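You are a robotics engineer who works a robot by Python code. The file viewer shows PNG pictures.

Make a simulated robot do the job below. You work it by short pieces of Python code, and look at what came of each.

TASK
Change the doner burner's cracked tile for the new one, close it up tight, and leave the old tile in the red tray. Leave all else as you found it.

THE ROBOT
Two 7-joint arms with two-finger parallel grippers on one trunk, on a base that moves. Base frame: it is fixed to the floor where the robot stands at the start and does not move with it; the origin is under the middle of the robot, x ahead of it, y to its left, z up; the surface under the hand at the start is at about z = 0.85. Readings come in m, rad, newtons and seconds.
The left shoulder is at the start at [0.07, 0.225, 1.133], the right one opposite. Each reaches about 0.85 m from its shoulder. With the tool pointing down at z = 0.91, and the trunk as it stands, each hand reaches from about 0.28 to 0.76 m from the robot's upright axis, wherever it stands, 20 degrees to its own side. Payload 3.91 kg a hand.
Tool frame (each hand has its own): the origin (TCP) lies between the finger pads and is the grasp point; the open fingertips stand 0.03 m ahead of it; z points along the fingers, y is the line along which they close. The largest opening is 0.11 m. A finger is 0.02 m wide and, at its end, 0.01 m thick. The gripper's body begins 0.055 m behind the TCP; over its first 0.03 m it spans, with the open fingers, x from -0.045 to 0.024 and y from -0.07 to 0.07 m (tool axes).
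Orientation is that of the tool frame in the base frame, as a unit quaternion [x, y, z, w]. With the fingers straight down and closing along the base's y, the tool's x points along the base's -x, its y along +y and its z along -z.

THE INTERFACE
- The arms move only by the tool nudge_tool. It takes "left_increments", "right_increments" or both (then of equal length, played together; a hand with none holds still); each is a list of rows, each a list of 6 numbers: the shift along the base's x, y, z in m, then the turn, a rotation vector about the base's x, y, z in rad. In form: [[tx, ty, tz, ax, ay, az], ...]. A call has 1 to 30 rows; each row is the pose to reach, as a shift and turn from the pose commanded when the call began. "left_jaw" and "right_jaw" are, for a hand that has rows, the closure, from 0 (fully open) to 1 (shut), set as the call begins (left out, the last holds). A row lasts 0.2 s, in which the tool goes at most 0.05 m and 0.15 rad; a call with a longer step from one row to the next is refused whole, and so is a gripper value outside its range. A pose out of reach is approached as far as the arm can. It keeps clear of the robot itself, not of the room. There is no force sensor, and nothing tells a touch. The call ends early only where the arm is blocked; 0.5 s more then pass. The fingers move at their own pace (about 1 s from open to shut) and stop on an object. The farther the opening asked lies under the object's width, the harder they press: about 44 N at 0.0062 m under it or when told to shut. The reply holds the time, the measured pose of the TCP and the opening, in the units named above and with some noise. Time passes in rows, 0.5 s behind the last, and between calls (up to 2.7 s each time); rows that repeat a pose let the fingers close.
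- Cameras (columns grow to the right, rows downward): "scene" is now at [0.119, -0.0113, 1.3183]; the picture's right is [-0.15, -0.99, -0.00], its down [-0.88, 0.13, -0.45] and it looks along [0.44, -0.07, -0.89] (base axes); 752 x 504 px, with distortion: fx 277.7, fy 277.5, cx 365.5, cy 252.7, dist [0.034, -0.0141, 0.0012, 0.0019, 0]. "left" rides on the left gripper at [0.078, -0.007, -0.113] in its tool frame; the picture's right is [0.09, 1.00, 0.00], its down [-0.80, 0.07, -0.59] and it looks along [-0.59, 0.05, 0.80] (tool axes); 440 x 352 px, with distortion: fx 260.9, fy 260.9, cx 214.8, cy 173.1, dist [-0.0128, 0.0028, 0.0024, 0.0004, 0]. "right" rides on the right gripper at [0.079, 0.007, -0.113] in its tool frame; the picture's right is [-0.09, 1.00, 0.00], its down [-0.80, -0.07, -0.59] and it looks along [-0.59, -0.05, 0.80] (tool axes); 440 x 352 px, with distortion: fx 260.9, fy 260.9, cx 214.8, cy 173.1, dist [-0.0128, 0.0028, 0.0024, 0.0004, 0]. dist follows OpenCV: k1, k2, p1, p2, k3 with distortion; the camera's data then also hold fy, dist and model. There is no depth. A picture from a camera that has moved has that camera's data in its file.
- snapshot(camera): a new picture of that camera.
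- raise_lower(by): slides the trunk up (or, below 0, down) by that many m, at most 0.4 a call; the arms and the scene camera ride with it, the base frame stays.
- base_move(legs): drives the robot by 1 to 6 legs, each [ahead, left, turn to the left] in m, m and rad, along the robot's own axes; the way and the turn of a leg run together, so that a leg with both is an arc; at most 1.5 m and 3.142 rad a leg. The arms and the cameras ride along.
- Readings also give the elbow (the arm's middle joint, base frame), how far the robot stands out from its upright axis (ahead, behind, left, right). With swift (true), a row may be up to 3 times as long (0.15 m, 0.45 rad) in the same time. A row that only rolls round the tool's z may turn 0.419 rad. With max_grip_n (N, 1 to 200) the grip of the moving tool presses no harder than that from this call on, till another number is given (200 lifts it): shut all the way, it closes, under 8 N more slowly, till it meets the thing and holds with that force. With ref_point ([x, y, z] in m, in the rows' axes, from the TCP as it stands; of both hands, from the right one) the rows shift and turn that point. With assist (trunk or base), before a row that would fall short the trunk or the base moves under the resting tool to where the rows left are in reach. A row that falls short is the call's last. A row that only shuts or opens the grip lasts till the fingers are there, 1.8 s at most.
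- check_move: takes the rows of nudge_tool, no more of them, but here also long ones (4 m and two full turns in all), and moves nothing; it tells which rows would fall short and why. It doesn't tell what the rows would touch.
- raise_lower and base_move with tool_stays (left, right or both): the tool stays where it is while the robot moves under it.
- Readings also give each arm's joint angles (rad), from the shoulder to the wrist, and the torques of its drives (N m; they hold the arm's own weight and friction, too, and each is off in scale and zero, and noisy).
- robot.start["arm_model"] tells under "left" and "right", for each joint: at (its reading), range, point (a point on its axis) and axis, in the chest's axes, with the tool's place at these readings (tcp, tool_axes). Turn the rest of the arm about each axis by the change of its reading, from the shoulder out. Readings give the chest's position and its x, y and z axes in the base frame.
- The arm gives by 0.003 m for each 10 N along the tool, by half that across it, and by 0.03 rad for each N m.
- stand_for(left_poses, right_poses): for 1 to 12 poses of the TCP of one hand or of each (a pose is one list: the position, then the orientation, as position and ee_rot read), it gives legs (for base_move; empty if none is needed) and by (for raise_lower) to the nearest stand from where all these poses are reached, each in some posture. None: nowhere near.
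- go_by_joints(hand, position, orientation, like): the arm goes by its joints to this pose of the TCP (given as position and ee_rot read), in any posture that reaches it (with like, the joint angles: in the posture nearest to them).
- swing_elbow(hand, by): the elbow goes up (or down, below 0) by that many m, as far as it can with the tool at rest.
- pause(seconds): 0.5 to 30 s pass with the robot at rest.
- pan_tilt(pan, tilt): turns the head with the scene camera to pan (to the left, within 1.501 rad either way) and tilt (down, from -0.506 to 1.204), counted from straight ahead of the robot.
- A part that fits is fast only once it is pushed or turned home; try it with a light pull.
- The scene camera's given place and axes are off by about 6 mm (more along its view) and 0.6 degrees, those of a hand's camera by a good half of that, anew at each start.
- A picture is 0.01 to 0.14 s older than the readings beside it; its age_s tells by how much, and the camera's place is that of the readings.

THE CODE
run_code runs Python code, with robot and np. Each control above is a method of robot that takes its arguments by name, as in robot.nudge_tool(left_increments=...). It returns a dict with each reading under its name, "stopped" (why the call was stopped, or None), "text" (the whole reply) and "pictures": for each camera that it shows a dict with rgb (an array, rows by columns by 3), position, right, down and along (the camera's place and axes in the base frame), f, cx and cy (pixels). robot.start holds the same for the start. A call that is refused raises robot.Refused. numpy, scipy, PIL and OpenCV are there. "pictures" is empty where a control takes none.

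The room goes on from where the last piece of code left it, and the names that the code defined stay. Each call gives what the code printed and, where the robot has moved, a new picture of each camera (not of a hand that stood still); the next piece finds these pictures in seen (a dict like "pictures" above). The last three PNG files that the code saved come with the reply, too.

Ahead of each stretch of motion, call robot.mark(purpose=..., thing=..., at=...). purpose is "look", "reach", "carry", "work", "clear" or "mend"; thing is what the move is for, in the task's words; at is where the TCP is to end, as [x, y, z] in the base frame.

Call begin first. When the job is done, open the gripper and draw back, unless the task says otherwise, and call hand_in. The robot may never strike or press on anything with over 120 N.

Request:
begin()

```text
The code runs in /workdir/runs/start0.
time: 0.0
left_position: [0.3701, 0.0607, 1.0755]
left_ee_rot: [0.0, 1.0, 0.001, 0.0]
left_opening: 0.11
left_joint angles: [2.81, 0.332, -2.204, 2.07, -0.864, 0.942, -3.005]
left_joint torques: [14.93, 2.14, 4.68, -5.64, 0.02, 0.16, 0.09]
left_elbow: [0.1763, 0.3059, 1.4031]
right_position: [0.4616, -0.4308, 1.1339]
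right_ee_rot: [0.0, 1.0, 0.0, 0.002]
right_opening: 0.1104
right_joint angles: [-0.284, 2.555, 0.209, 1.435, -1.463, 0.951, 1.756]
right_joint torques: [11.63, 8.36, 5.07, -6.67, -0.01, 0.07, 0.05]
right_elbow: [0.1639, -0.3862, 1.3707]
trunk travel left (down, up): [-0.628, 0.312]
robot x, y, heading: [-0.0009, -0.0002, 0.003]
stands out: [0.506, 0.265, 0.378, 0.503]
chest position: [0.0034, -0.0004, 1.132]
chest axes: [[1.0, 0.0, -0.0033], [0.0, 1.0, 0.0012], [0.0033, -0.0012, 1.0]]
head pan, tilt: [-0.148, 1.105]
at 0 s; pictures: scene, right, left
```

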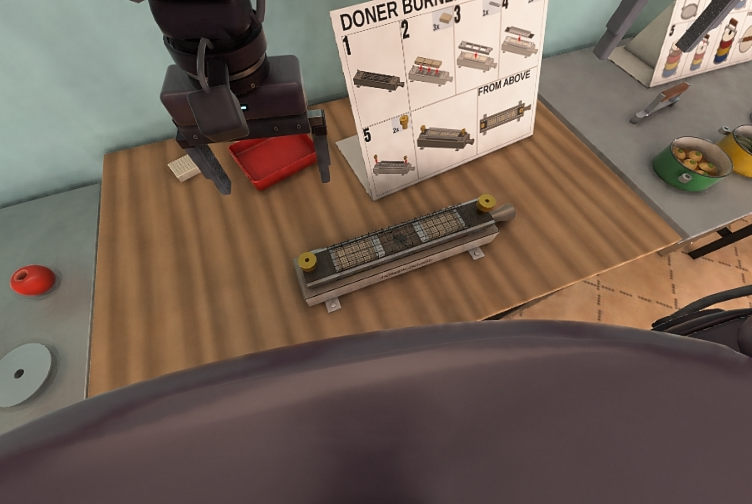

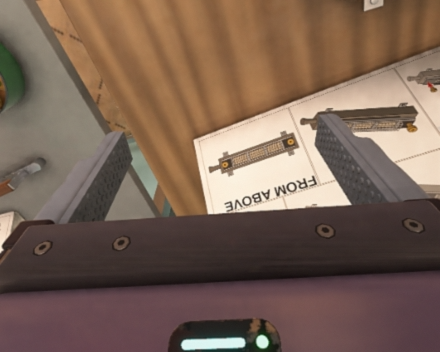

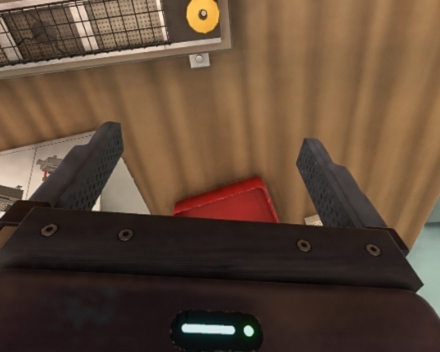

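```python
from PIL import Image
import cv2
S=robot.start
print(S.keys())
for k,v in S['pictures'].items():
    print(k,{a:(b if a!='rgb' else b.shape) for a,b in v.items()})
print(S['arm_model'])
def crop(pic,box,sc,name):
    im=Image.fromarray(pic['rgb']).crop(box)
    im=im.resize((int(im.width*sc),int(im.height*sc)),Image.LANCZOS); im.save(name)
sc=S['pictures']['scene']
crop(sc,(320,0,560,210),5,'a.png')
crop(sc,(280,180,530,320),5,'b.png')
crop(sc,(150,110,350,220),5,'c.png')
```

```text
dict_keys(['stopped', 'text', 'time', 'left_position', 'left_ee_rot', 'left_opening', 'left_joint angles', 'left_joint torques', 'left_elbow', 'right_position', 'right_ee_rot', 'right_opening', 'right_joint angles', 'right_joint torques', 'right_elbow', 'trunk travel left (down, up)', 'robot x, y, heading', 'stands out', 'chest position', 'chest axes', 'head pan, tilt', 'pictures', 'arm_model'])
scene {'position': array([ 0.119 , -0.0113,  1.3183]), 'right': array([-1.470e-01, -9.891e-01, -7.000e-04]), 'down': array([-0.8848,  0.1318, -0.447 ]), 'along': array([ 0.4423, -0.065 , -0.8945]), 'f': 277.7, 'cx': 365.5, 'cy': 252.7, 'fy': 277.5, 'dist': array([ 0.034 , -0.0141,  0.0012,  0.0019,  0.    ]), 'model': 'radial', 'age_s': 0.055, 'rgb': (504, 752, 3)}
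right {'position': array([ 0.3823, -0.4261,  1.2466]), 'right': array([0.0888, 0.996 , 0.0023]), 'down': array([ 0.7976, -0.0725,  0.5988]), 'along': array([ 0.5966, -0.0514, -0.8009]), 'f': 260.9, 'cx': 214.8, 'cy': 173.1, 'fy': 260.9, 'dist': array([-0.0128,  0.0028,  0.0024,  0.0004,  0.    ]), 'model': 'radial', 'age_s': 0.042, 'rgb': (352, 440, 3)}
left {'position': array([0.2911, 0.0535, 1.1882]), 'right': array([-0.0881,  0.9961,  0.0021]), 'down': array([0.8008, 0.0696, 0.5948]), 'along': array([ 0.5923,  0.0541, -0.8039]), 'f': 260.9, 'cx': 214.8, 'cy': 173.1, 'fy': 260.9, 'dist': array([-0.0128,  0.0028,  0.0024,  0.0004,  0.    ]), 'model': 'radial', 'age_s': 0.028, 'rgb': (352, 440, 3)}
{'left': {'at': [2.80946, 0.33144, -2.20418, 2.07066, -0.86376, 0.94318, -3.00493], 'range': [[-1.15192, 2.96706], [-0.40143, 2.56563], [-2.56563, 2.56563], [0.03491, 2.51327], [-1.46608, 1.46608], [-2.00713, 2.00713], [-3.00197, 3.00197]], 'point': [[0.0663, 0.1564, 0.0002], [0.0663, 0.2264, 0.0001], [0.0938, 0.2558, 0.0806], [0.1708, 0.3091, 0.2696], [0.3019, 0.0723, 0.1782], [0.3623, 0.0639, 0.1345], [0.3626, 0.0639, 0.0795]], 'axis': [[0.0, -1.0, 0.0012], [-0.9464, 0.0004, 0.323], [-0.3054, -0.3264, -0.8945], [0.7007, 0.5591, -0.4433], [-0.5771, 0.0789, -0.8128], [0.1362, 0.9907, -0.0006], [-0.0058, 0.0014, 1.0]], 'slides': [False, False, False, False, False, False, False], 'tcp': [0.3634, 0.0637, -0.0555], 'tool_axes': [[-1.0, 0.0, -0.0058], [0.0, 1.0, -0.0014], [0.0058, -0.0014, -1.0]]}, 'right': {'at': [-0.28519, 2.55586, 0.20874, 1.43501, -1.46276, 0.95138, 1.75545], 'range': [[-1.15192, 2.96706], [-0.40143, 2.56563], [-2.56563, 2.56563], [0.03491, 2.51327], [-1.46608, 1.46608], [-2.00713, 2.00713], [-3.00197, 3.00197]], 'point': [[0.0663, -0.1536, 0.0006], [0.0663, -0.2236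, 0.0007], [0.0872, -0.2733, 0.0728], [0.1553, -0.3857, 0.2378], [0.4405, -0.3697, 0.2392], [0.4522, -0.4298, 0.1958], [0.4528, -0.4298, 0.1408]], 'axis': [[0.0, -1.0, 0.0012], [-0.9605, 0.0003, 0.2782], [0.2318, -0.5518, 0.8011], [-0.0487, 0.8159, 0.5761], [0.0981, -0.5701, 0.8157], [0.983, 0.1836, 0.0101], [0.0104, -0.0007, -0.9999]], 'slides': [False, False, False, False, False, False, False], 'tcp': [0.4542, -0.4299, 0.0058], 'tool_axes': [[-0.9999, 0.0, -0.0104], [0.0, 1.0, -0.0007], [0.0104, -0.0007, -0.9999]]}}
at 0 s; pictures: a.png, b.png, c.png
```

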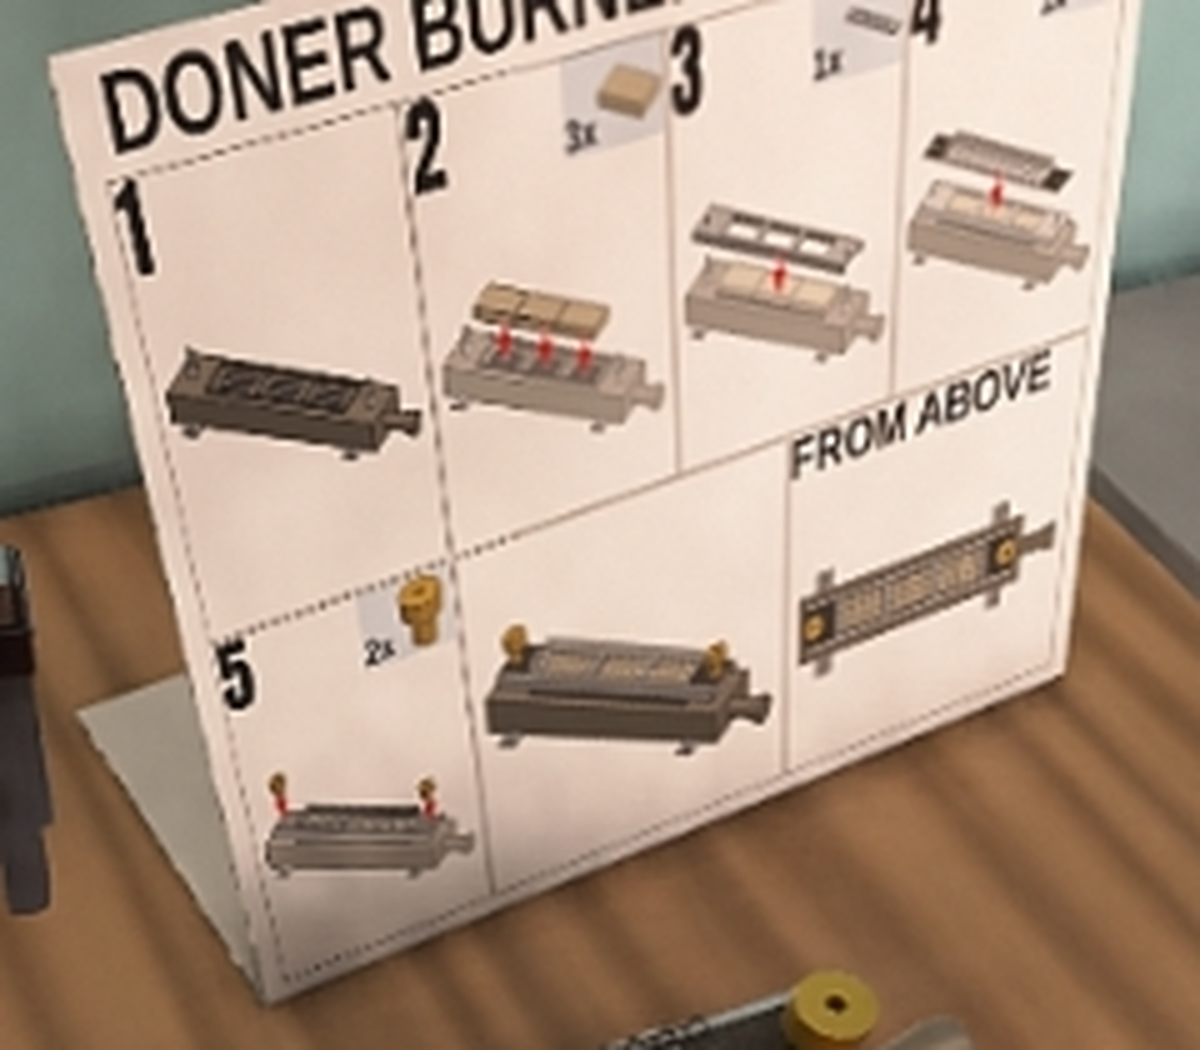

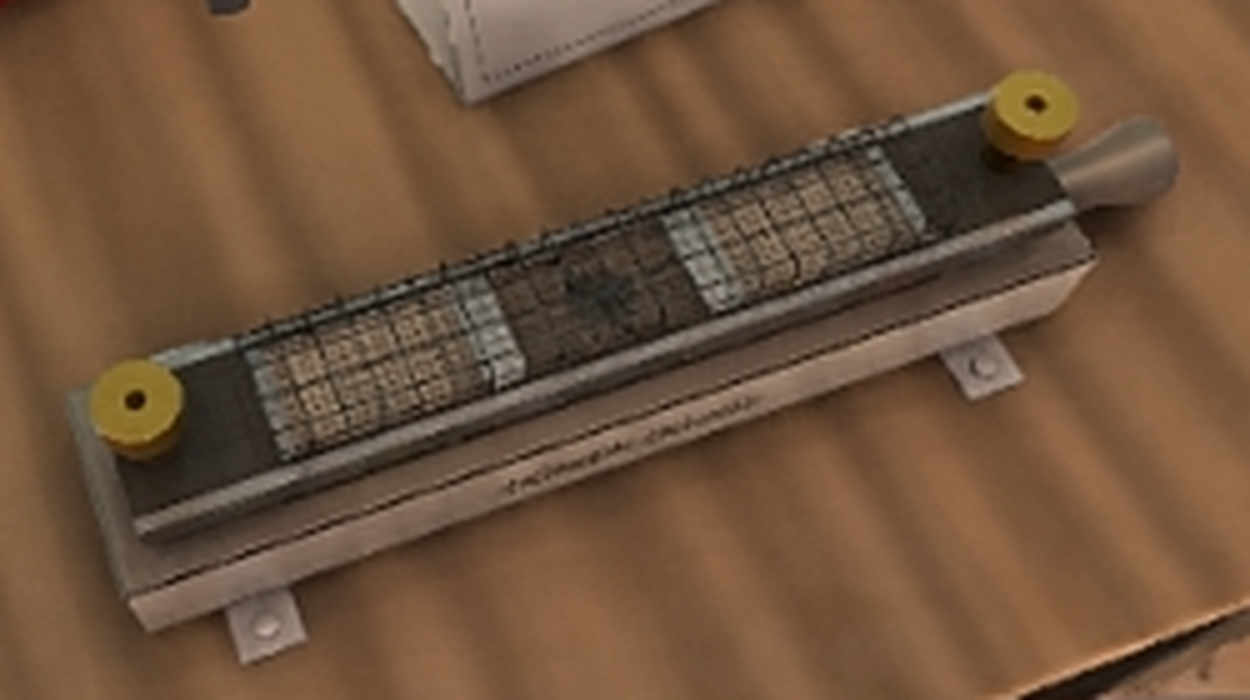

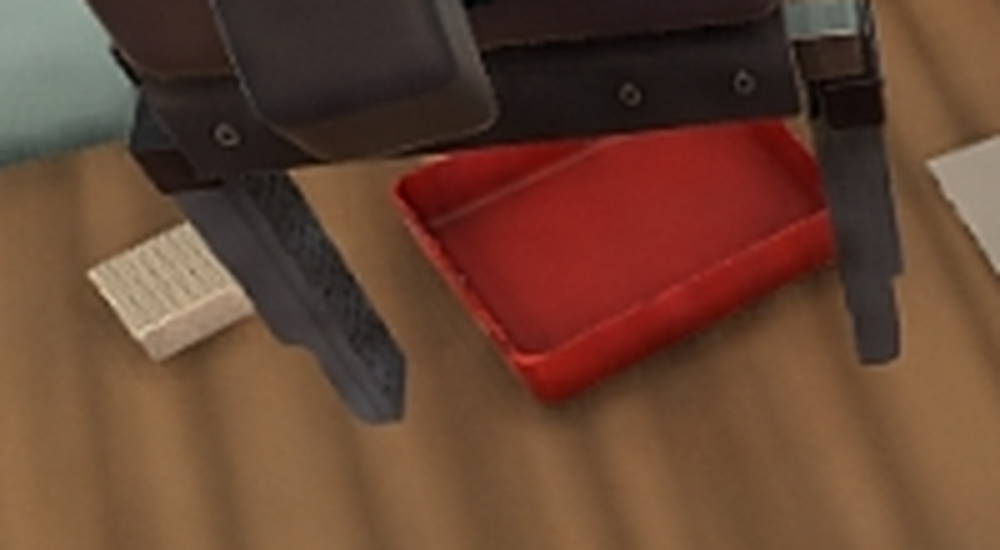

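```python
from scipy.spatial.transform import Rotation as Rot
def Kd(p):
    return np.array([[p['f'],0,p['cx']],[0,p.get('fy',p['f']),p['cy']],[0,0,1.]]), np.array(p['dist'],float)
def Rm(p): return np.array([p['right'],p['down'],p['along']]).T
def ray(p,u,v):
    K,d=Kd(p)
    x=cv2.undistortPointsIter(np.array([[[u,v]]],float),K,d,None,None,(3,50,1e-9))[0,0]
    r=Rm(p)@np.array([x[0],x[1],1.]); return r/np.linalg.norm(r)
def onz(p,u,v,z):
    r=ray(p,u,v); o=np.array(p['position']); return o+r*(z-o[2])/r[2]
def proj(p,P):
    K,d=Kd(p); P=np.atleast_2d(np.array(P,float))
    c=(P-p['position'])@Rm(p)
    return cv2.projectPoints(c,np.zeros(3),np.zeros(3),K,d)[0][:,0]
def tri(obs):
    A=np.zeros((3,3));b=np.zeros(3)
    for p,u,v in obs:
        r=ray(p,u,v);M=np.eye(3)-np.outer(r,r);A+=M;b+=M@p['position']
    X=np.linalg.solve(A,b)
    return X,[np.round(proj(p,X)[0]-[u,v],1) for p,u,v in obs]
def avg(cam,n=6):
    ps=[robot.snapshot(camera=cam)['pictures'][cam] for i in range(n)]
    p=dict(ps[-1]); p['rgb']=np.mean([q['rgb'].astype(float) for q in ps],0).round().astype(np.uint8)
    for k in ['position','right','down','along']: p[k]=np.mean([q[k] for q in ps],0)
    return p
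def crop(pic,box,sc,name,grid=True,gain=1.0):
    from PIL import ImageDraw
    a=np.clip(255*(pic['rgb']/255.)**(1/gain),0,255).astype(np.uint8)
    im=Image.fromarray(a).crop(box)
    im=im.resize((int(im.width*sc),int(im.height*sc)),Image.BICUBIC)
    if grid:
        d=ImageDraw.Draw(im); st=10 if sc>=5 else 20
        for u in range((box[0]//st+1)*st,box[2],st):
            x=(u-box[0]+.5)*sc; d.line([x,0,x,8],fill=(0,255,255)); d.text((x+2,8),str(u),fill=(0,255,255))
        for v in range((box[1]//st+1)*st,box[3],st):
            y=(v-box[1]+.5)*sc; d.line([0,y,8,y],fill=(0,255,255)); d.text((10,y-4),str(v),fill=(0,255,255))
    im.save(name)
S0=avg('scene');L0=avg('left');R0=avg('right')
crop(L0,(0,0,260,110),5,'a.png',gain=1.3)
crop(R0,(190,60,440,220),5,'b.png')
crop(S0,(280,180,530,320),5,'c.png',gain=1.3)
```

```text
at 0 s; pictures: a.png, b.png, c.png
```

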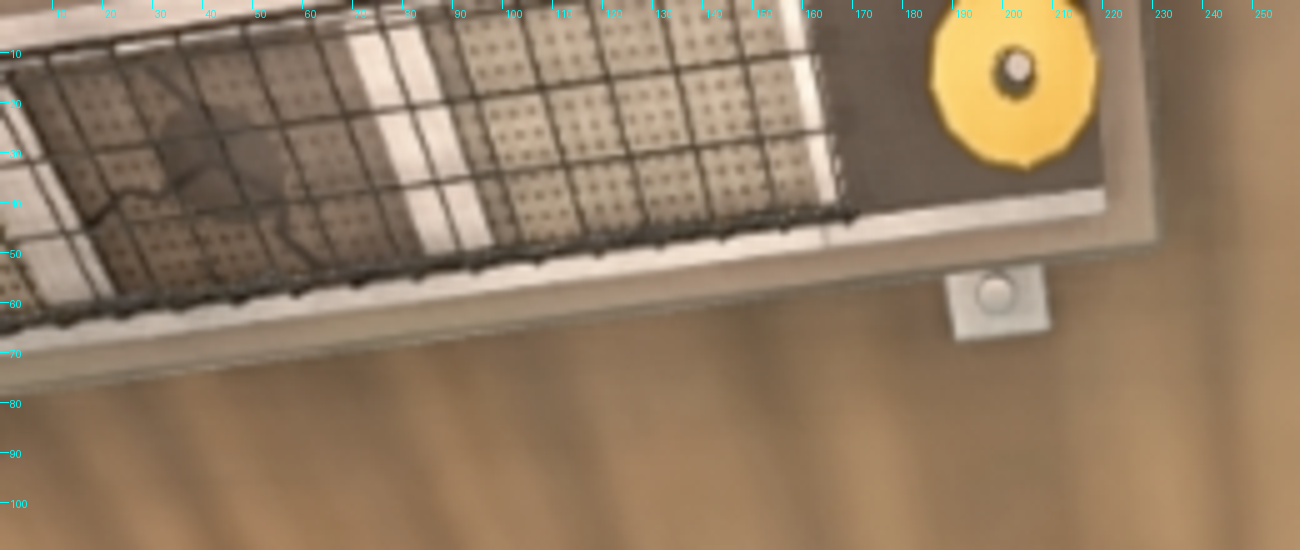

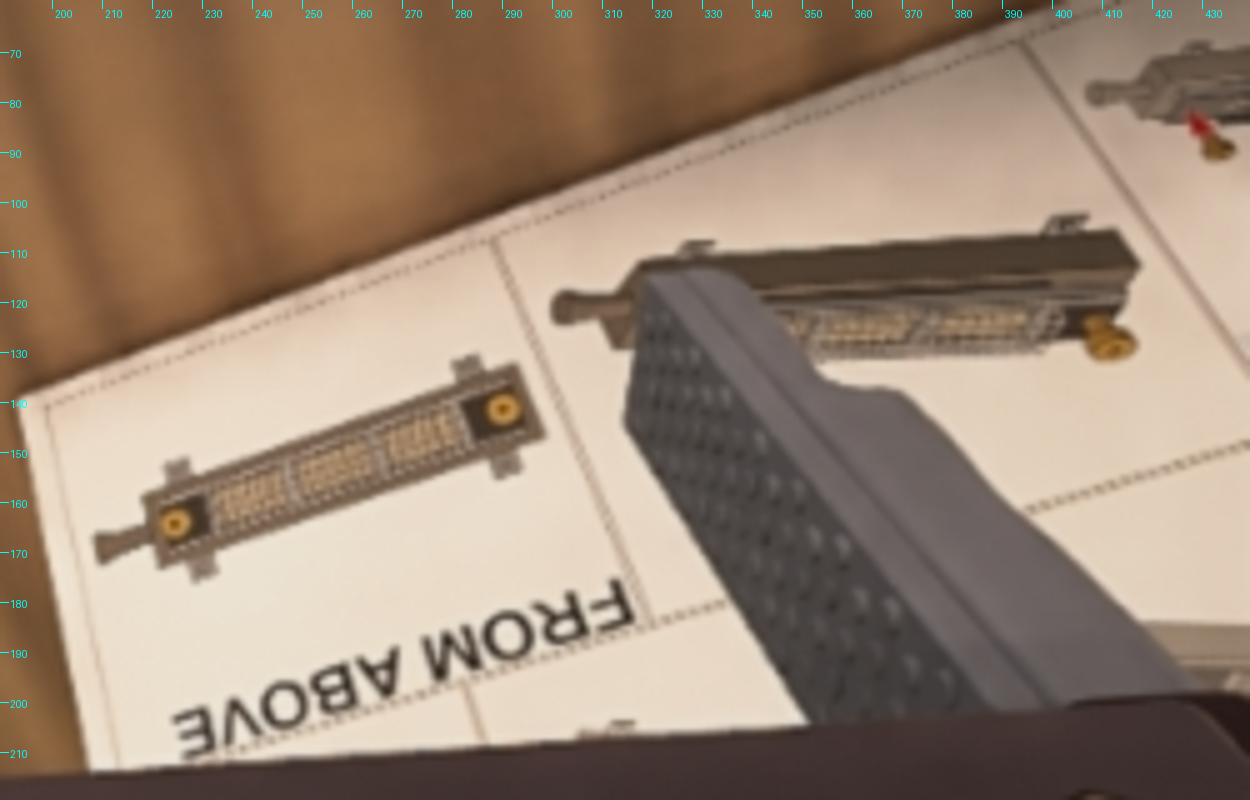

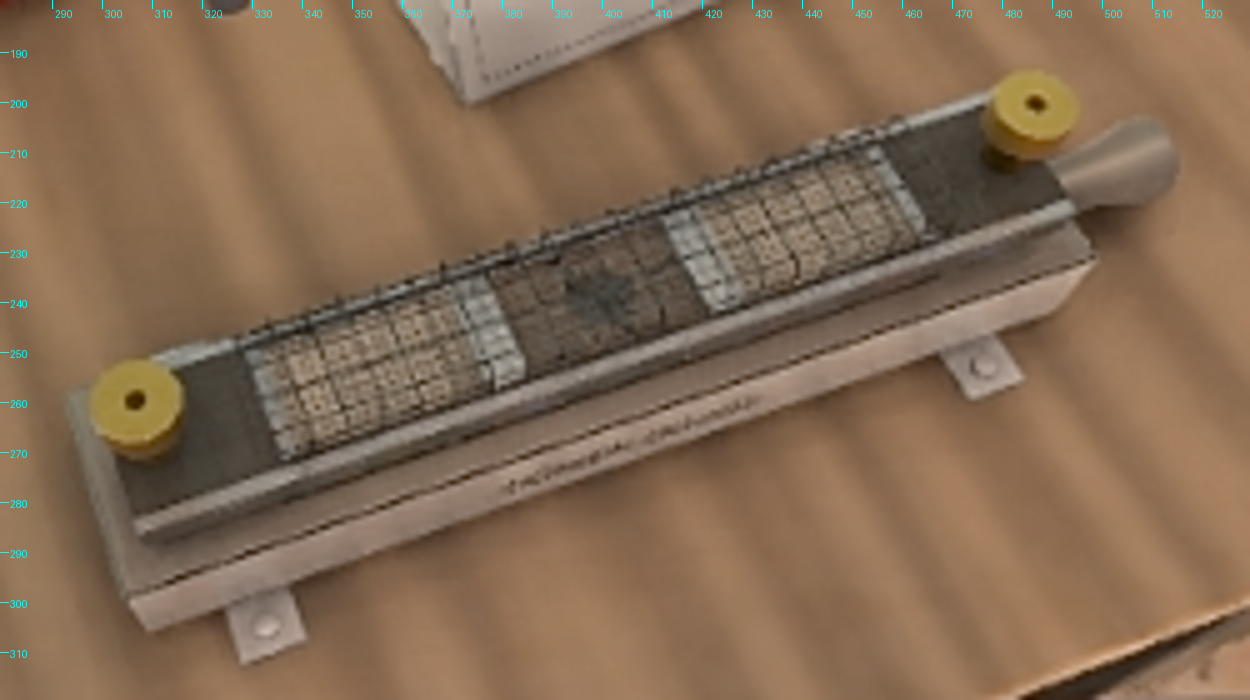

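```python
np.set_printoptions(precision=4,suppress=True)
print('nutL',tri([(S0,306.2,259.2),(L0,202,13.5)]))
for z in (0.90,0.92,0.93,0.94): print(z,onz(S0,306.2,259.2,z),onz(S0,486.6,199.7,z),onz(L0,202,13.5,z))
print('feet',onz(S0,332.3,304,.854),onz(S0,475.8,252.3,.854),onz(L0,198.5,57.7,.854),onz(R0,373,1,.854))
print('card corners',tri([(S0,373.3,199.5)]*1+[(L0,150,214)]) )
print('card BR',tri([(S0,532.5,134.5),(R0,193,138)]))
print('card BL',onz(S0,373.3,199.5,.85))
print('tray', tri([(S0,255,181.5),(L0,262,178)]))
print('table', [onz(S0,*p,.85) for p in [(105,153),(88,395),(682,240),(480,320),(545,105)]])
print('tile',[onz(S0,*p,.863) for p in [(167.5,164),(178,176.5),(187,154.5)]])
print('tray',[onz(S0,*p,.875) for p in [(229,147),(255,181.5),(315,152),(305,134)]])
crop(L0,(0,100,440,260),3,'a.png',gain=1.3)
crop(S0,(0,0,752,400),2,'b.png',gain=1.2)
crop(R0,(0,0,440,260),3,'c.png',gain=1.3)
```

```text
nutL (array([0.3115, 0.0485, 0.937 ]), [array([ 2. , -1.3]), array([ 3.9, -1.7])])
0.9 [0.3284 0.0577 0.9   ] [ 0.4013 -0.2785  0.9   ] [0.3163 0.0441 0.9   ]
0.92 [0.3184 0.0544 0.92  ] [ 0.3878 -0.2658  0.92  ] [0.3145 0.0447 0.92  ]
0.93 [0.3134 0.0527 0.93  ] [ 0.3811 -0.2594  0.93  ] [0.3137 0.0451 0.93  ]
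0.94 [0.3084 0.0511 0.94  ] [ 0.3743 -0.253   0.94  ] [0.3128 0.0454 0.94  ]
feet [0.26   0.0255 0.854 ] [ 0.3193 -0.2477  0.854 ] [0.3667 0.0412 0.854 ] [ 0.4207 -0.2273  0.854 ]
card corners (array([0.175 , 0.0295, 1.2752]), [array([-232.8,  -62.1]), array([90. , 39.1])])
card BR (array([ 0.6025, -0.4822,  0.8463]), [array([0.3, 0.5]), array([0.5, 0.8])])
card BL [ 0.4708 -0.0796  0.85  ]
tray (array([0.486 , 0.134 , 0.9256]), [array([ 1.4, -0.6]), array([ 2.1, -0.6])])
table [array([0.6875, 0.5007, 0.85  ]), array([0.1787, 0.3967, 0.85  ]), array([ 0.2903, -0.6372,  0.85  ]), array([ 0.1984, -0.2156,  0.85  ]), array([ 0.6949, -0.5506,  0.85  ])]
tile [array([0.6189, 0.3465, 0.863 ]), array([0.5798, 0.3193, 0.863 ]), array([0.6416, 0.3091, 0.863 ])]
tray [array([0.6379, 0.2138, 0.875 ]), array([0.5321, 0.1555, 0.875 ]), array([0.5964, 0.0291, 0.875 ]), array([0.6548, 0.0477, 0.875 ])]
at 0 s; pictures: a.png, b.png, c.png
```

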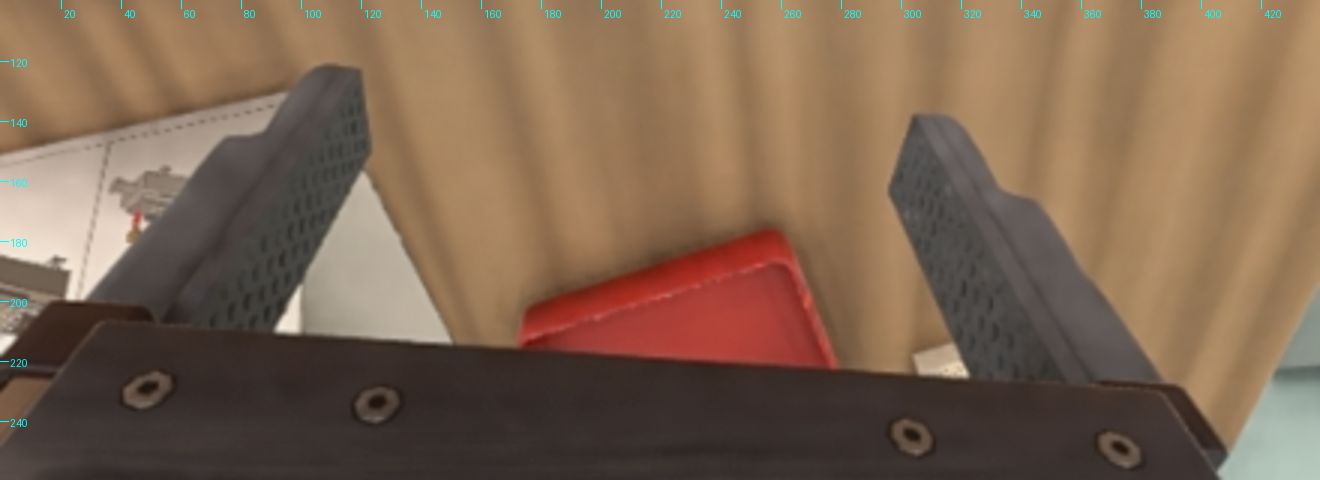

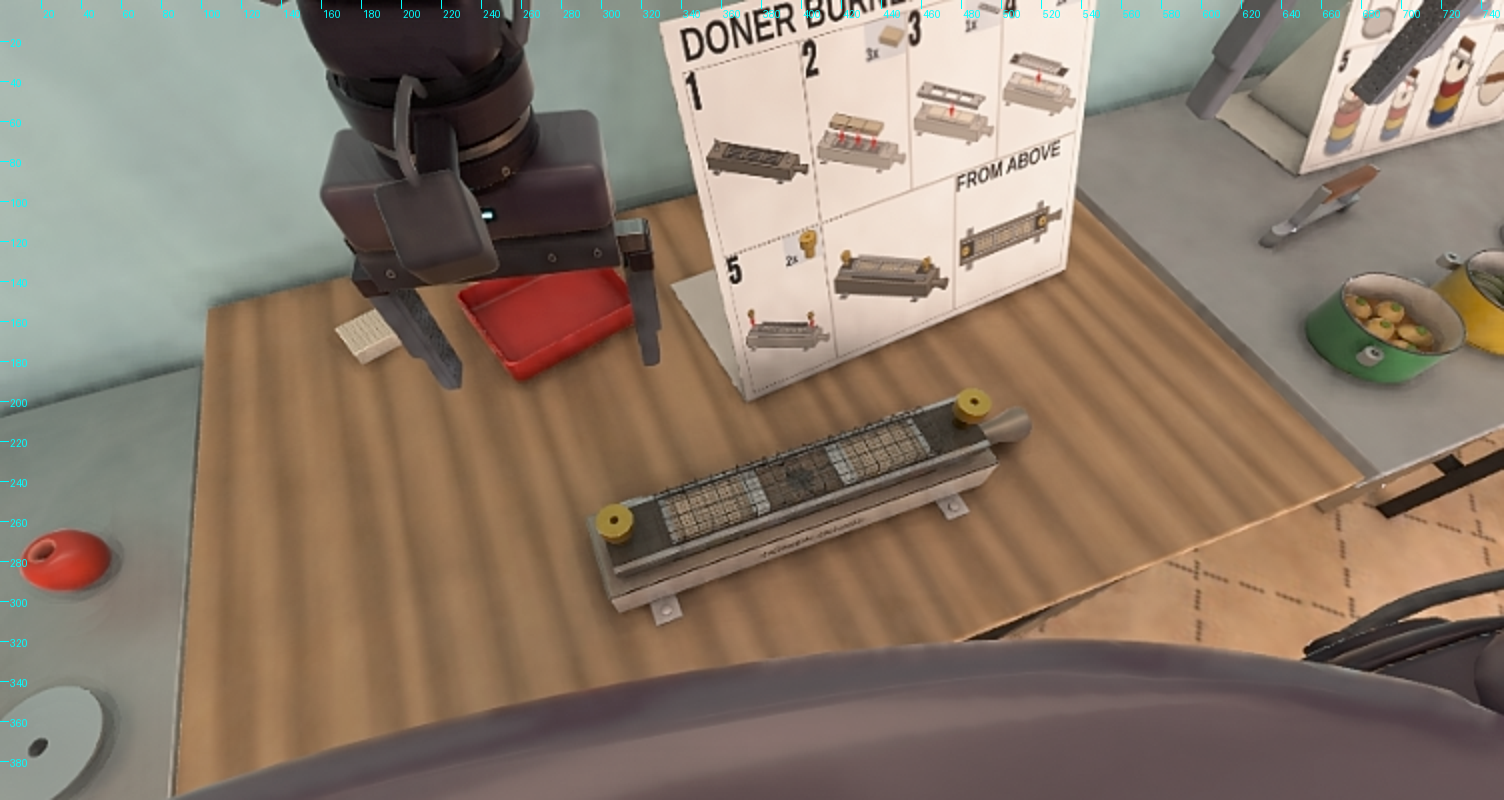

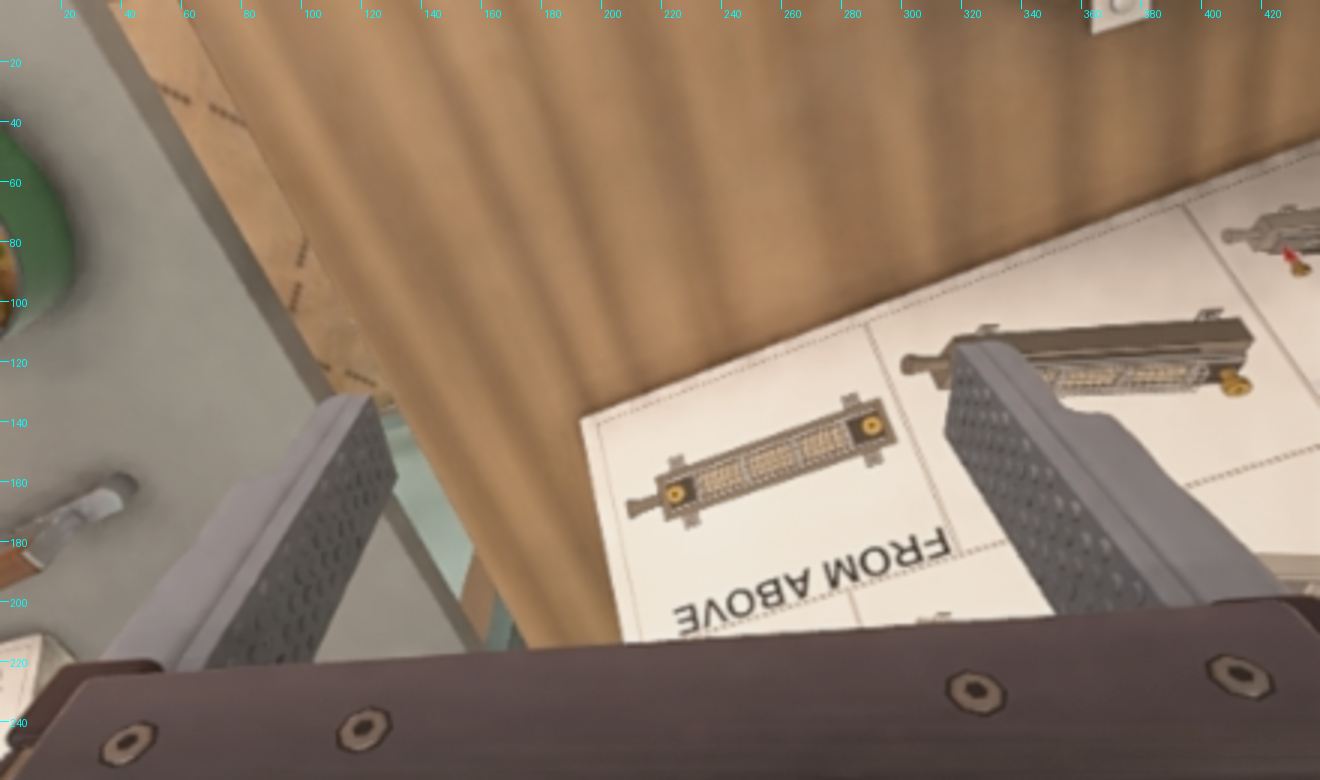

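```python
def state():
    return robot.snapshot(camera='scene')
sts=[state() for i in range(6)]
for h in ('left','right'):
    print(h,np.mean([s[h+'_position'] for s in sts],0),np.std([s[h+'_position'] for s in sts],0),np.std([s[h+'_ee_rot'] for s in sts],0), np.std([s[h+'_joint torques'] for s in sts],0))
st=sts[-1]
print(st['text'])
for h,p in (('left',L0),('right',R0)):
    P=np.array(st[h+'_position']);R=Rot.from_quat(st[h+'_ee_rot'])
    pts=[[x,y,0.03] for y in(-.055,.055) for x in (.01,-.01)]
    print(h,proj(p,P+R.apply(pts)))
print(robot.check_move(left_increments=[[-0.057,-0.015,-0.07,0,0,0],[-0.057,-0.015,-0.125,0,0,0]]+[[-0.057,-0.015,-0.125,0,0,a] for a in (1,2,3)])['text'])
print(robot.check_move(right_increments=[[-0.083,0.171,-0.13,0,0,-1.0],[-0.083,0.171,-0.185,0,0,-1.0]]+[[-0.083,0.171,-0.185,0,0,a] for a in (0,1,2,3)])['text'])
crop(L0,(90,110,150,170),12,'a.png',gain=1.5)
crop(L0,(280,120,340,180),12,'b.png',gain=1.5)
```

```text
Traceback (most recent call last):
  File "code4", line 6, in <module>
    print(h,np.mean([s[h+'_position'] for s in sts],0),np.std([s[h+'_position'] for s in sts],0),np.std([s[h+'_ee_rot'] for s in sts],0), np.std([s[h+'_joint torques'] for s in sts],0))
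                     ~^^^^^^^^^^^^^^^
KeyError: 'left_position'
at 0 s; pictures: none, as the robot has not moved
```

```python
print(sts[0].keys(), sts[0]['text'])
st=robot.start
for h,p in (('left',L0),('right',R0)):
    P=np.array(st[h+'_position']);R=Rot.from_quat(st[h+'_ee_rot'])
    pts=[[x,y,0.03] for y in(-.055,.055) for x in (.01,-.01)]
    print(h,proj(p,P+R.apply(pts)))
r=robot.check_move(left_increments=[[-0.057,-0.015,-0.07,0,0,0],[-0.057,-0.015,-0.125,0,0,0]]+[[-0.057,-0.015,-0.125,0,0,a] for a in (1,2,3,4,5,5.8)]);print(r)
print(robot.check_move(right_increments=[[-0.083,0.171,-0.13,0,0,-1.0],[-0.083,0.171,-0.185,0,0,-1.0]]+[[-0.083,0.171,-0.185,0,0,a] for a in (0,1,2,3,4,4.7)])['text'])
crop(L0,(90,110,150,170),12,'a.png',gain=1.5)
crop(L0,(280,120,340,180),12,'b.png',gain=1.5)
```

```text
dict_keys(['stopped', 'text', 'taken', 'pictures']) taken
left [[123.2194 117.1415]
 [126.9186 146.3576]
 [305.9781 131.8637]
 [297.0451 159.1096]]
right [[126.9602 130.9606]
 [135.6869 158.2427]
 [309.821  115.892 ]
 [305.8839 145.1737]]
{'stopped': None, 'text': 'every row is in reach', 'every row is in reach': '', 'pictures': {}}
right hand would fall short: row 1, 2, 3 (row 1: joint 5, 7 at its end (1 is at the shoulder); short by 0.076 m and 0.314 rad; another posture of the arm reaches the last pose; with assist the robot looks for a place from which the rows are in reach)
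at 0 s; pictures: scene, a.png, b.png
```

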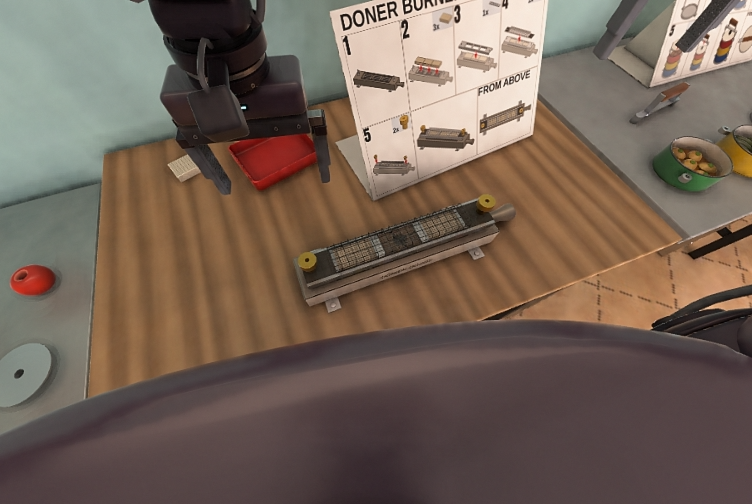

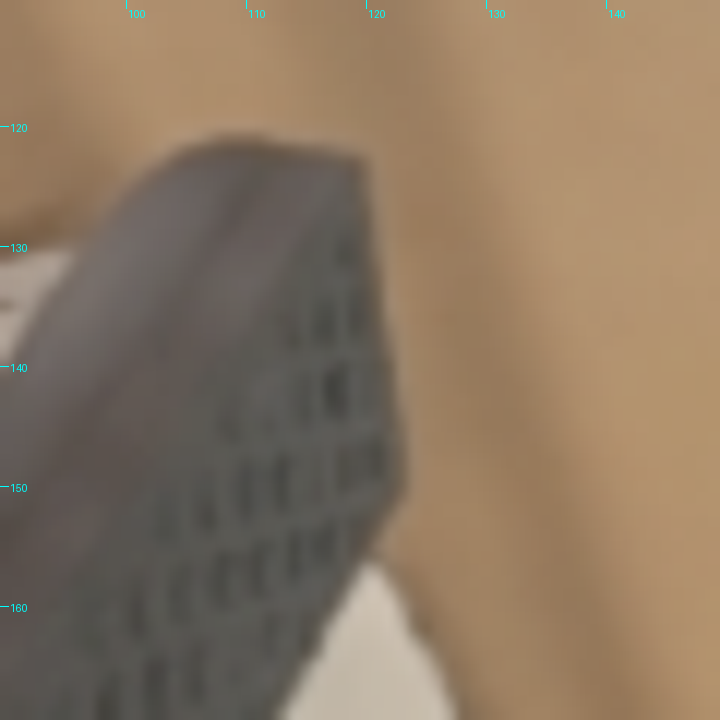

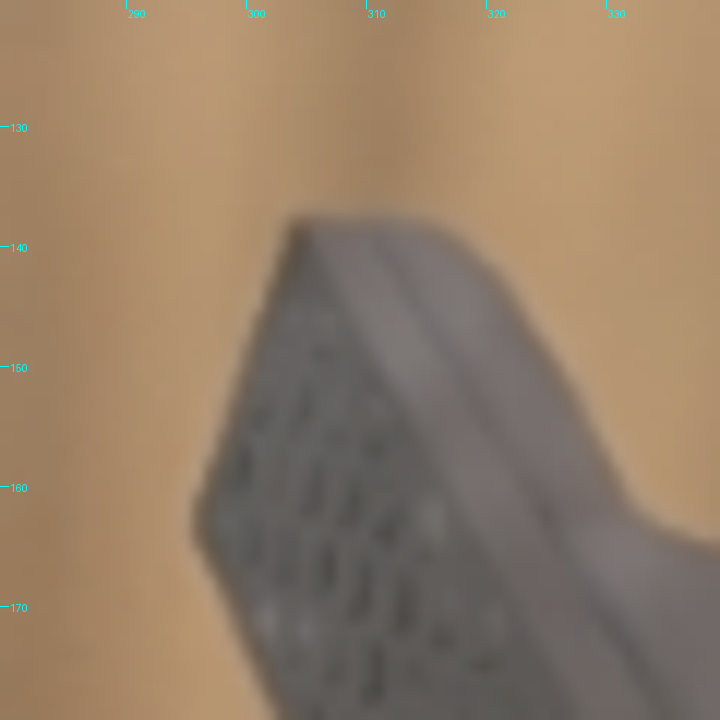

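```python
from scipy.optimize import least_squares
AM=robot.start['arm_model']
def fk(h,q,chest=None,caxes=None,full=False):
    m=AM[h]; R=np.eye(3); t=np.zeros(3); pts=[]
    for i in range(7):
        a=np.array(m['axis'][i]);a=a/np.linalg.norm(a);p=np.array(m['point'][i])
        pts.append(R@p+t)
        Ri=Rot.from_rotvec(a*(q[i]-m['at'][i])).as_matrix()
        t=t+R@(p-Ri@p); R=R@Ri
    P=R@np.array(m['tcp'])+t; T=R@np.array(m['tool_axes']).T
    c=np.array(robot.start['chest position'] if chest is None else chest); A=np.array(robot.start['chest axes'] if caxes is None else caxes).T
    if full: return c+A@P,A@T,[c+A@x for x in pts]
    return c+A@P,A@T
def Rdown(yaw): return Rot.from_rotvec([0,0,yaw])*Rot.from_quat([0,1,0,0])
def ik(h,P,R,q0,w=0.01,chest=None):
    rg=np.array(AM[h]['range']); q0=np.clip(q0,rg[:,0]+1e-3,rg[:,1]-1e-3)
    def f(q):
        p,T=fk(h,q,chest); return np.r_[(p-P)*10,(Rot.from_matrix(T)*R.inv()).as_rotvec(),w*(q-q0)]
    s=least_squares(f,q0,bounds=(rg[:,0],rg[:,1])); return s.x,np.linalg.norm(f(s.x)[:6])
for h in ('left','right'): print(fk(h,robot.start[h+'_joint angles'])[0],robot.start[h+'_position'])
rng=np.random.default_rng(0)
for h,P in (('right',[.379,-.26,.95]),('left',[.313,.046,.95])):
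    rg=np.array(AM[h]['range']); out=[]
    q,e=ik(h,np.array(P),Rdown(0),np.array(robot.start[h+'_joint angles'])); print(h,'near',q,e,fk(h,q,full=True)[2][3])
    for i in range(40):
        q,e=ik(h,np.array(P),Rdown(0),rng.uniform(rg[:,0],rg[:,1]),w=0.001)
        if e<2e-3: out.append((np.min(np.minimum(q-rg[:,0],rg[:,1]-q)[:6]),q))
    for mg,q in sorted(out,key=lambda x:-x[0])[:12]: print(round(mg,2),np.round(q,2),fk(h,q,full=True)[2][3])
for a in (-0.6,-0.3,0,0.3,0.6):
    print(a,robot.check_move(right_increments=[[-0.083,0.171,-0.13,0,0,a],[-0.083,0.171,-0.185,0,0,a],[-0.083,0.171,-0.185,0,0,a+2],[-0.083,0.171,-0.185,0,0,a+4],[-0.083,0.171,-0.185,0,0,a+5.5]])['text'])
```

```text
[0.3671 0.0633 1.0758] [0.3701, 0.0607, 1.0755]
[ 0.4576 -0.4304  1.1361] [0.4616, -0.4308, 1.1339]
right near [-0.4172  2.303   0.4923  2.248  -1.0916  0.4714  2.699 ] 0.00019342882946662643 [ 0.17   -0.4408  1.3149]
0.27 [-0.46  2.26  0.55  2.24 -1.15  0.45  2.69] [ 0.1729 -0.4486  1.3035]
0.18 [-0.36  2.38  0.4   2.26 -0.98  0.5   2.73] [ 0.1647 -0.4244  1.3353]
0.16 [-0.6   2.15  0.75  2.23 -1.31  0.4   2.65] [ 0.1821 -0.467   1.269 ]
0.13 [-0.64  2.14  0.79  2.22 -1.34  0.39  2.65] [ 0.1839 -0.4699  1.2622]
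0.0 [ 2.32  1.07 -2.13  2.21 -1.47  0.34  2.62] [ 0.1921 -0.4798  1.2323]
0.0 [ 2.67  0.9  -2.57  2.24 -1.17  0.45  2.68] [ 0.1742 -0.4517  1.2984]
0.0 [ 2.67  0.9  -2.57  2.24 -1.17  0.45  2.68] [ 0.1742 -0.4517  1.2984]
0.0 [-0.27  2.57  0.23  2.28 -0.74  0.56  2.79] [ 0.156  -0.3835  1.3721]
0.0 [ 2.32  1.07 -2.13  2.21 -1.47  0.34  2.62] [ 0.1921 -0.4798  1.2323]
0.0 [ 2.32  1.07 -2.13  2.21 -1.47  0.34  2.62] [ 0.1921 -0.4798  1.2323]
0.0 [-0.27  2.57  0.23  2.28 -0.74  0.56  2.79] [ 0.156  -0.3835  1.3721]
left near [ 2.5764  0.2616 -2.1641  2.3073 -0.7276  0.5526 -2.7224] 7.377165784175382e-05 [0.2366 0.2876 1.3745]
0.2 [ 2.62  0.24 -2.2   2.31 -0.67  0.56 -2.71] [0.2276 0.2803 1.3822]
0.16 [ 2.8   0.09 -2.36  2.32 -0.36  0.6  -2.62] [0.1828 0.2387 1.4104]
0.0 [ 1.94  0.43 -1.59  2.24 -1.47  0.34 -2.89] [0.3319 0.3339 1.232 ]
-0.6 right hand would fall short: row 1, 2, 3 (row 1: joint 5, 7 at its end (1 is at the shoulder); short by 0.033 m and 0.087 rad; another posture of the arm reaches the last pose; with assist the robot looks for a place from which the rows are in reach)
-0.3 every row is in reach
0 every row is in reach
0.3 every row is in reach
0.6 right hand would fall short: row 5 (row 5: joint 2, 7 at its end (1 is at the shoulder); short by 0.0 m and 0.297 rad; another posture of the arm reaches the last pose; with assist the robot looks for a place from which the rows are in reach)
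at 0 s; pictures: scene
```

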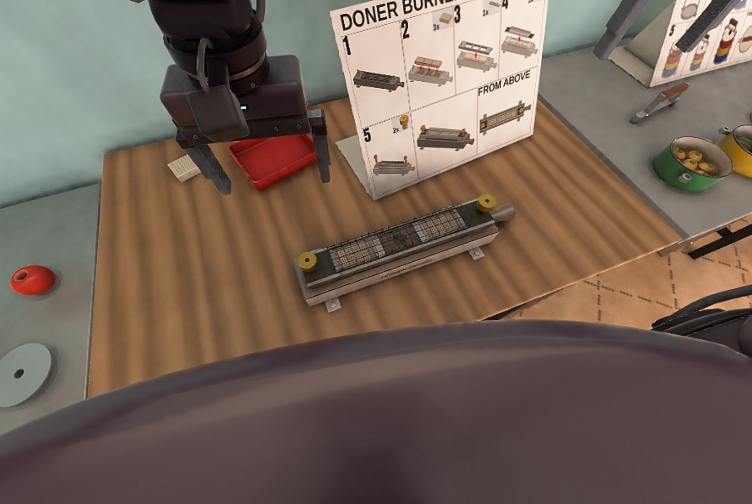

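```python
CMD={h:[np.array(robot.start[h+'_position'],float),Rot.from_quat(robot.start[h+'_ee_rot'])] for h in('left','right')}
YAW={'left':0.,'right':0.}
CMD['left'][1]=Rdown(0);CMD['right'][1]=Rdown(0)
LAST=robot.start; LOG=[]
def jaw(w): return float(np.clip(1-w/0.11,0,1))
def path(h,wps,n=None,vl=0.035,va=0.12,ease=True):
    """wps: list of (P,yaw); polyline in (P,yaw), corners rounded by smoothing; returns list of (P,yaw)"""
    pts=np.array([np.r_[CMD[h][0],YAW[h]]]+[np.r_[p,y] for p,y in wps])
    d=np.diff(pts,axis=0); L=np.maximum(np.maximum(np.linalg.norm(d[:,:3],axis=1)/vl,np.abs(d[:,3])/va),1e-6)
    s=np.r_[0,np.cumsum(L)]
    if n is None: n=max(2,int(np.ceil(s[-1]+(1.5 if ease else 0))))
    if ease and n>3:
        v=np.minimum(1,np.minimum(np.arange(n)+.7,n-np.arange(n)-.3)/2.2)
    else: v=np.ones(n)
    u=np.cumsum(v)/v.sum()*s[-1]
    return np.array([np.interp(u,s,pts[:,k]) for k in range(4)]).T
def rows(h,tr):
    return [list(map(float,np.r_[x[:3]-CMD[h][0],0,0,x[3]-YAW[h]])) for x in tr]
def show(r):
    for h in('left','right'):
        R=Rot.from_quat(r[h+'_ee_rot']); e=(R*Rdown(YAW[h]).inv()).as_rotvec()
        print(h,np.array(r[h+'_position']),'err mm',np.round((np.array(r[h+'_position'])-CMD[h][0])*1000,1),'yaw %.2f'%YAW[h],'rot err',np.round(e,3),'open',r[h+'_opening'],'q',r[h+'_joint angles'],'tq',r[h+'_joint torques'])
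    if r['stopped']: print('STOPPED',r['stopped'],r['text'])
def run(left=None,right=None,lj=None,rj=None,quiet=False,**kw):
    global LAST
    a={}; T={'left':left,'right':right}
    n=max(len(t) for t in T.values() if t is not None)
    for h,t in T.items():
        if t is None: continue
        t=np.array(t); t=np.r_[t,np.repeat(t[-1:],n-len(t),0)]; T[h]=t
        a[h+'_increments']=rows(h,t)
    if lj is not None: a['left_jaw']=jaw(lj)
    if rj is not None: a['right_jaw']=jaw(rj)
    r=robot.nudge_tool(**a,**kw)
    for h,t in T.items():
        if t is not None: CMD[h][0]=t[-1,:3].copy(); YAW[h]=float(t[-1,3])
    LAST=r; LOG.append(r)
    if not quiet or r['stopped']: show(r)
    return r
def hold(h,n=1): return np.repeat([np.r_[CMD[h][0],YAW[h]]],n,0)
PICS={}
def grab(name,cams=('left','right'),n=5):
    for c in cams:
        p=avg(c,n)
        if c!='scene': p['tcp']=np.array(LAST[c+'_position']);p['q']=np.array(LAST[c+'_ee_rot']);p['open']=LAST[c+'_opening']
        p['cam']=c; PICS[name+c[0].upper()]=p
robot.mark(purpose='reach',thing='the two thumb nuts of the doner burner',at=[0.313,0.046,1.02])
tr=path('right',[([.379,-.26,1.02],0)])
tl=path('left',[([.313,.046,1.02],0)],n=len(tr))
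r=run(tl,tr,lj=0.06,rj=0.06)
print(r['text'], r['pictures'].keys())
grab('h1',('left','right','scene'))
crop(PICS['h1L'],(0,0,440,230),3,'a.png',gain=1.2);crop(PICS['h1R'],(0,0,440,230),3,'b.png',gain=1.2)
```

```text
left [0.3104 0.0474 1.0212] err mm [-2.6  1.4  1.2] yaw 0.00 rot err [0.004 0.004 0.   ] open 0.0602 q [2.69, 0.379, -2.042, 2.283, -0.857, 0.771, -2.773] tq [14.46, 2.03, 4.92, -5.1, -0.01, 0.13, 0.02]
right [ 0.3774 -0.2613  1.0222] err mm [-1.6 -1.3  2.2] yaw 0.00 rot err [ 0.002 -0.002  0.   ] open 0.0604 q [-0.237, 2.318, 0.545, 2.217, -1.218, 0.677, 2.644] tq [8.71, 6.18, 6.28, -5.59, -0.01, 0.13, 0.04]
time: 2.8
left_position: [0.3104, 0.0474, 1.0212]
left_ee_rot: [0.0, 1.0, 0.002, -0.002]
left_opening: 0.0602
left_joint angles: [2.69, 0.379, -2.042, 2.283, -0.857, 0.771, -2.773]
left_joint torques: [14.46, 2.03, 4.92, -5.1, -0.01, 0.13, 0.02]
left_elbow: [0.2044, 0.3196, 1.3852]
right_position: [0.3774, -0.2613, 1.0222]
right_ee_rot: [0.0, 1.0, 0.001, 0.001]
right_opening: 0.0604
right_joint angles: [-0.237, 2.318, 0.545, 2.217, -1.218, 0.677, 2.644]
right_joint torques: [8.71, 6.18, 6.28, -5.59, -0.01, 0.13, 0.04]
right_elbow: [0.1375, -0.4396, 1.3351]
left joints allow a turn about the tool's z of: [0.349, -5.934]
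right joints allow a turn about the tool's z of: [0.349, -5.585]
trunk travel left (down, up): [-0.628, 0.312]
robot x, y, heading: [-0.0009, -0.0002, 0.003]
stands out: [0.428, 0.265, 0.392, 0.518]
chest position: [0.0036, -0.0014, 1.1337]
chest axes: [[1.0, 0.0, -0.0027], [0.0, 1.0, 0.0007], [0.0027, -0.0007, 1.0]]
head pan, tilt: [-0.148, 1.105] dict_keys([])
at 3 s; pictures: scene, right, left, a.png, b.png
```

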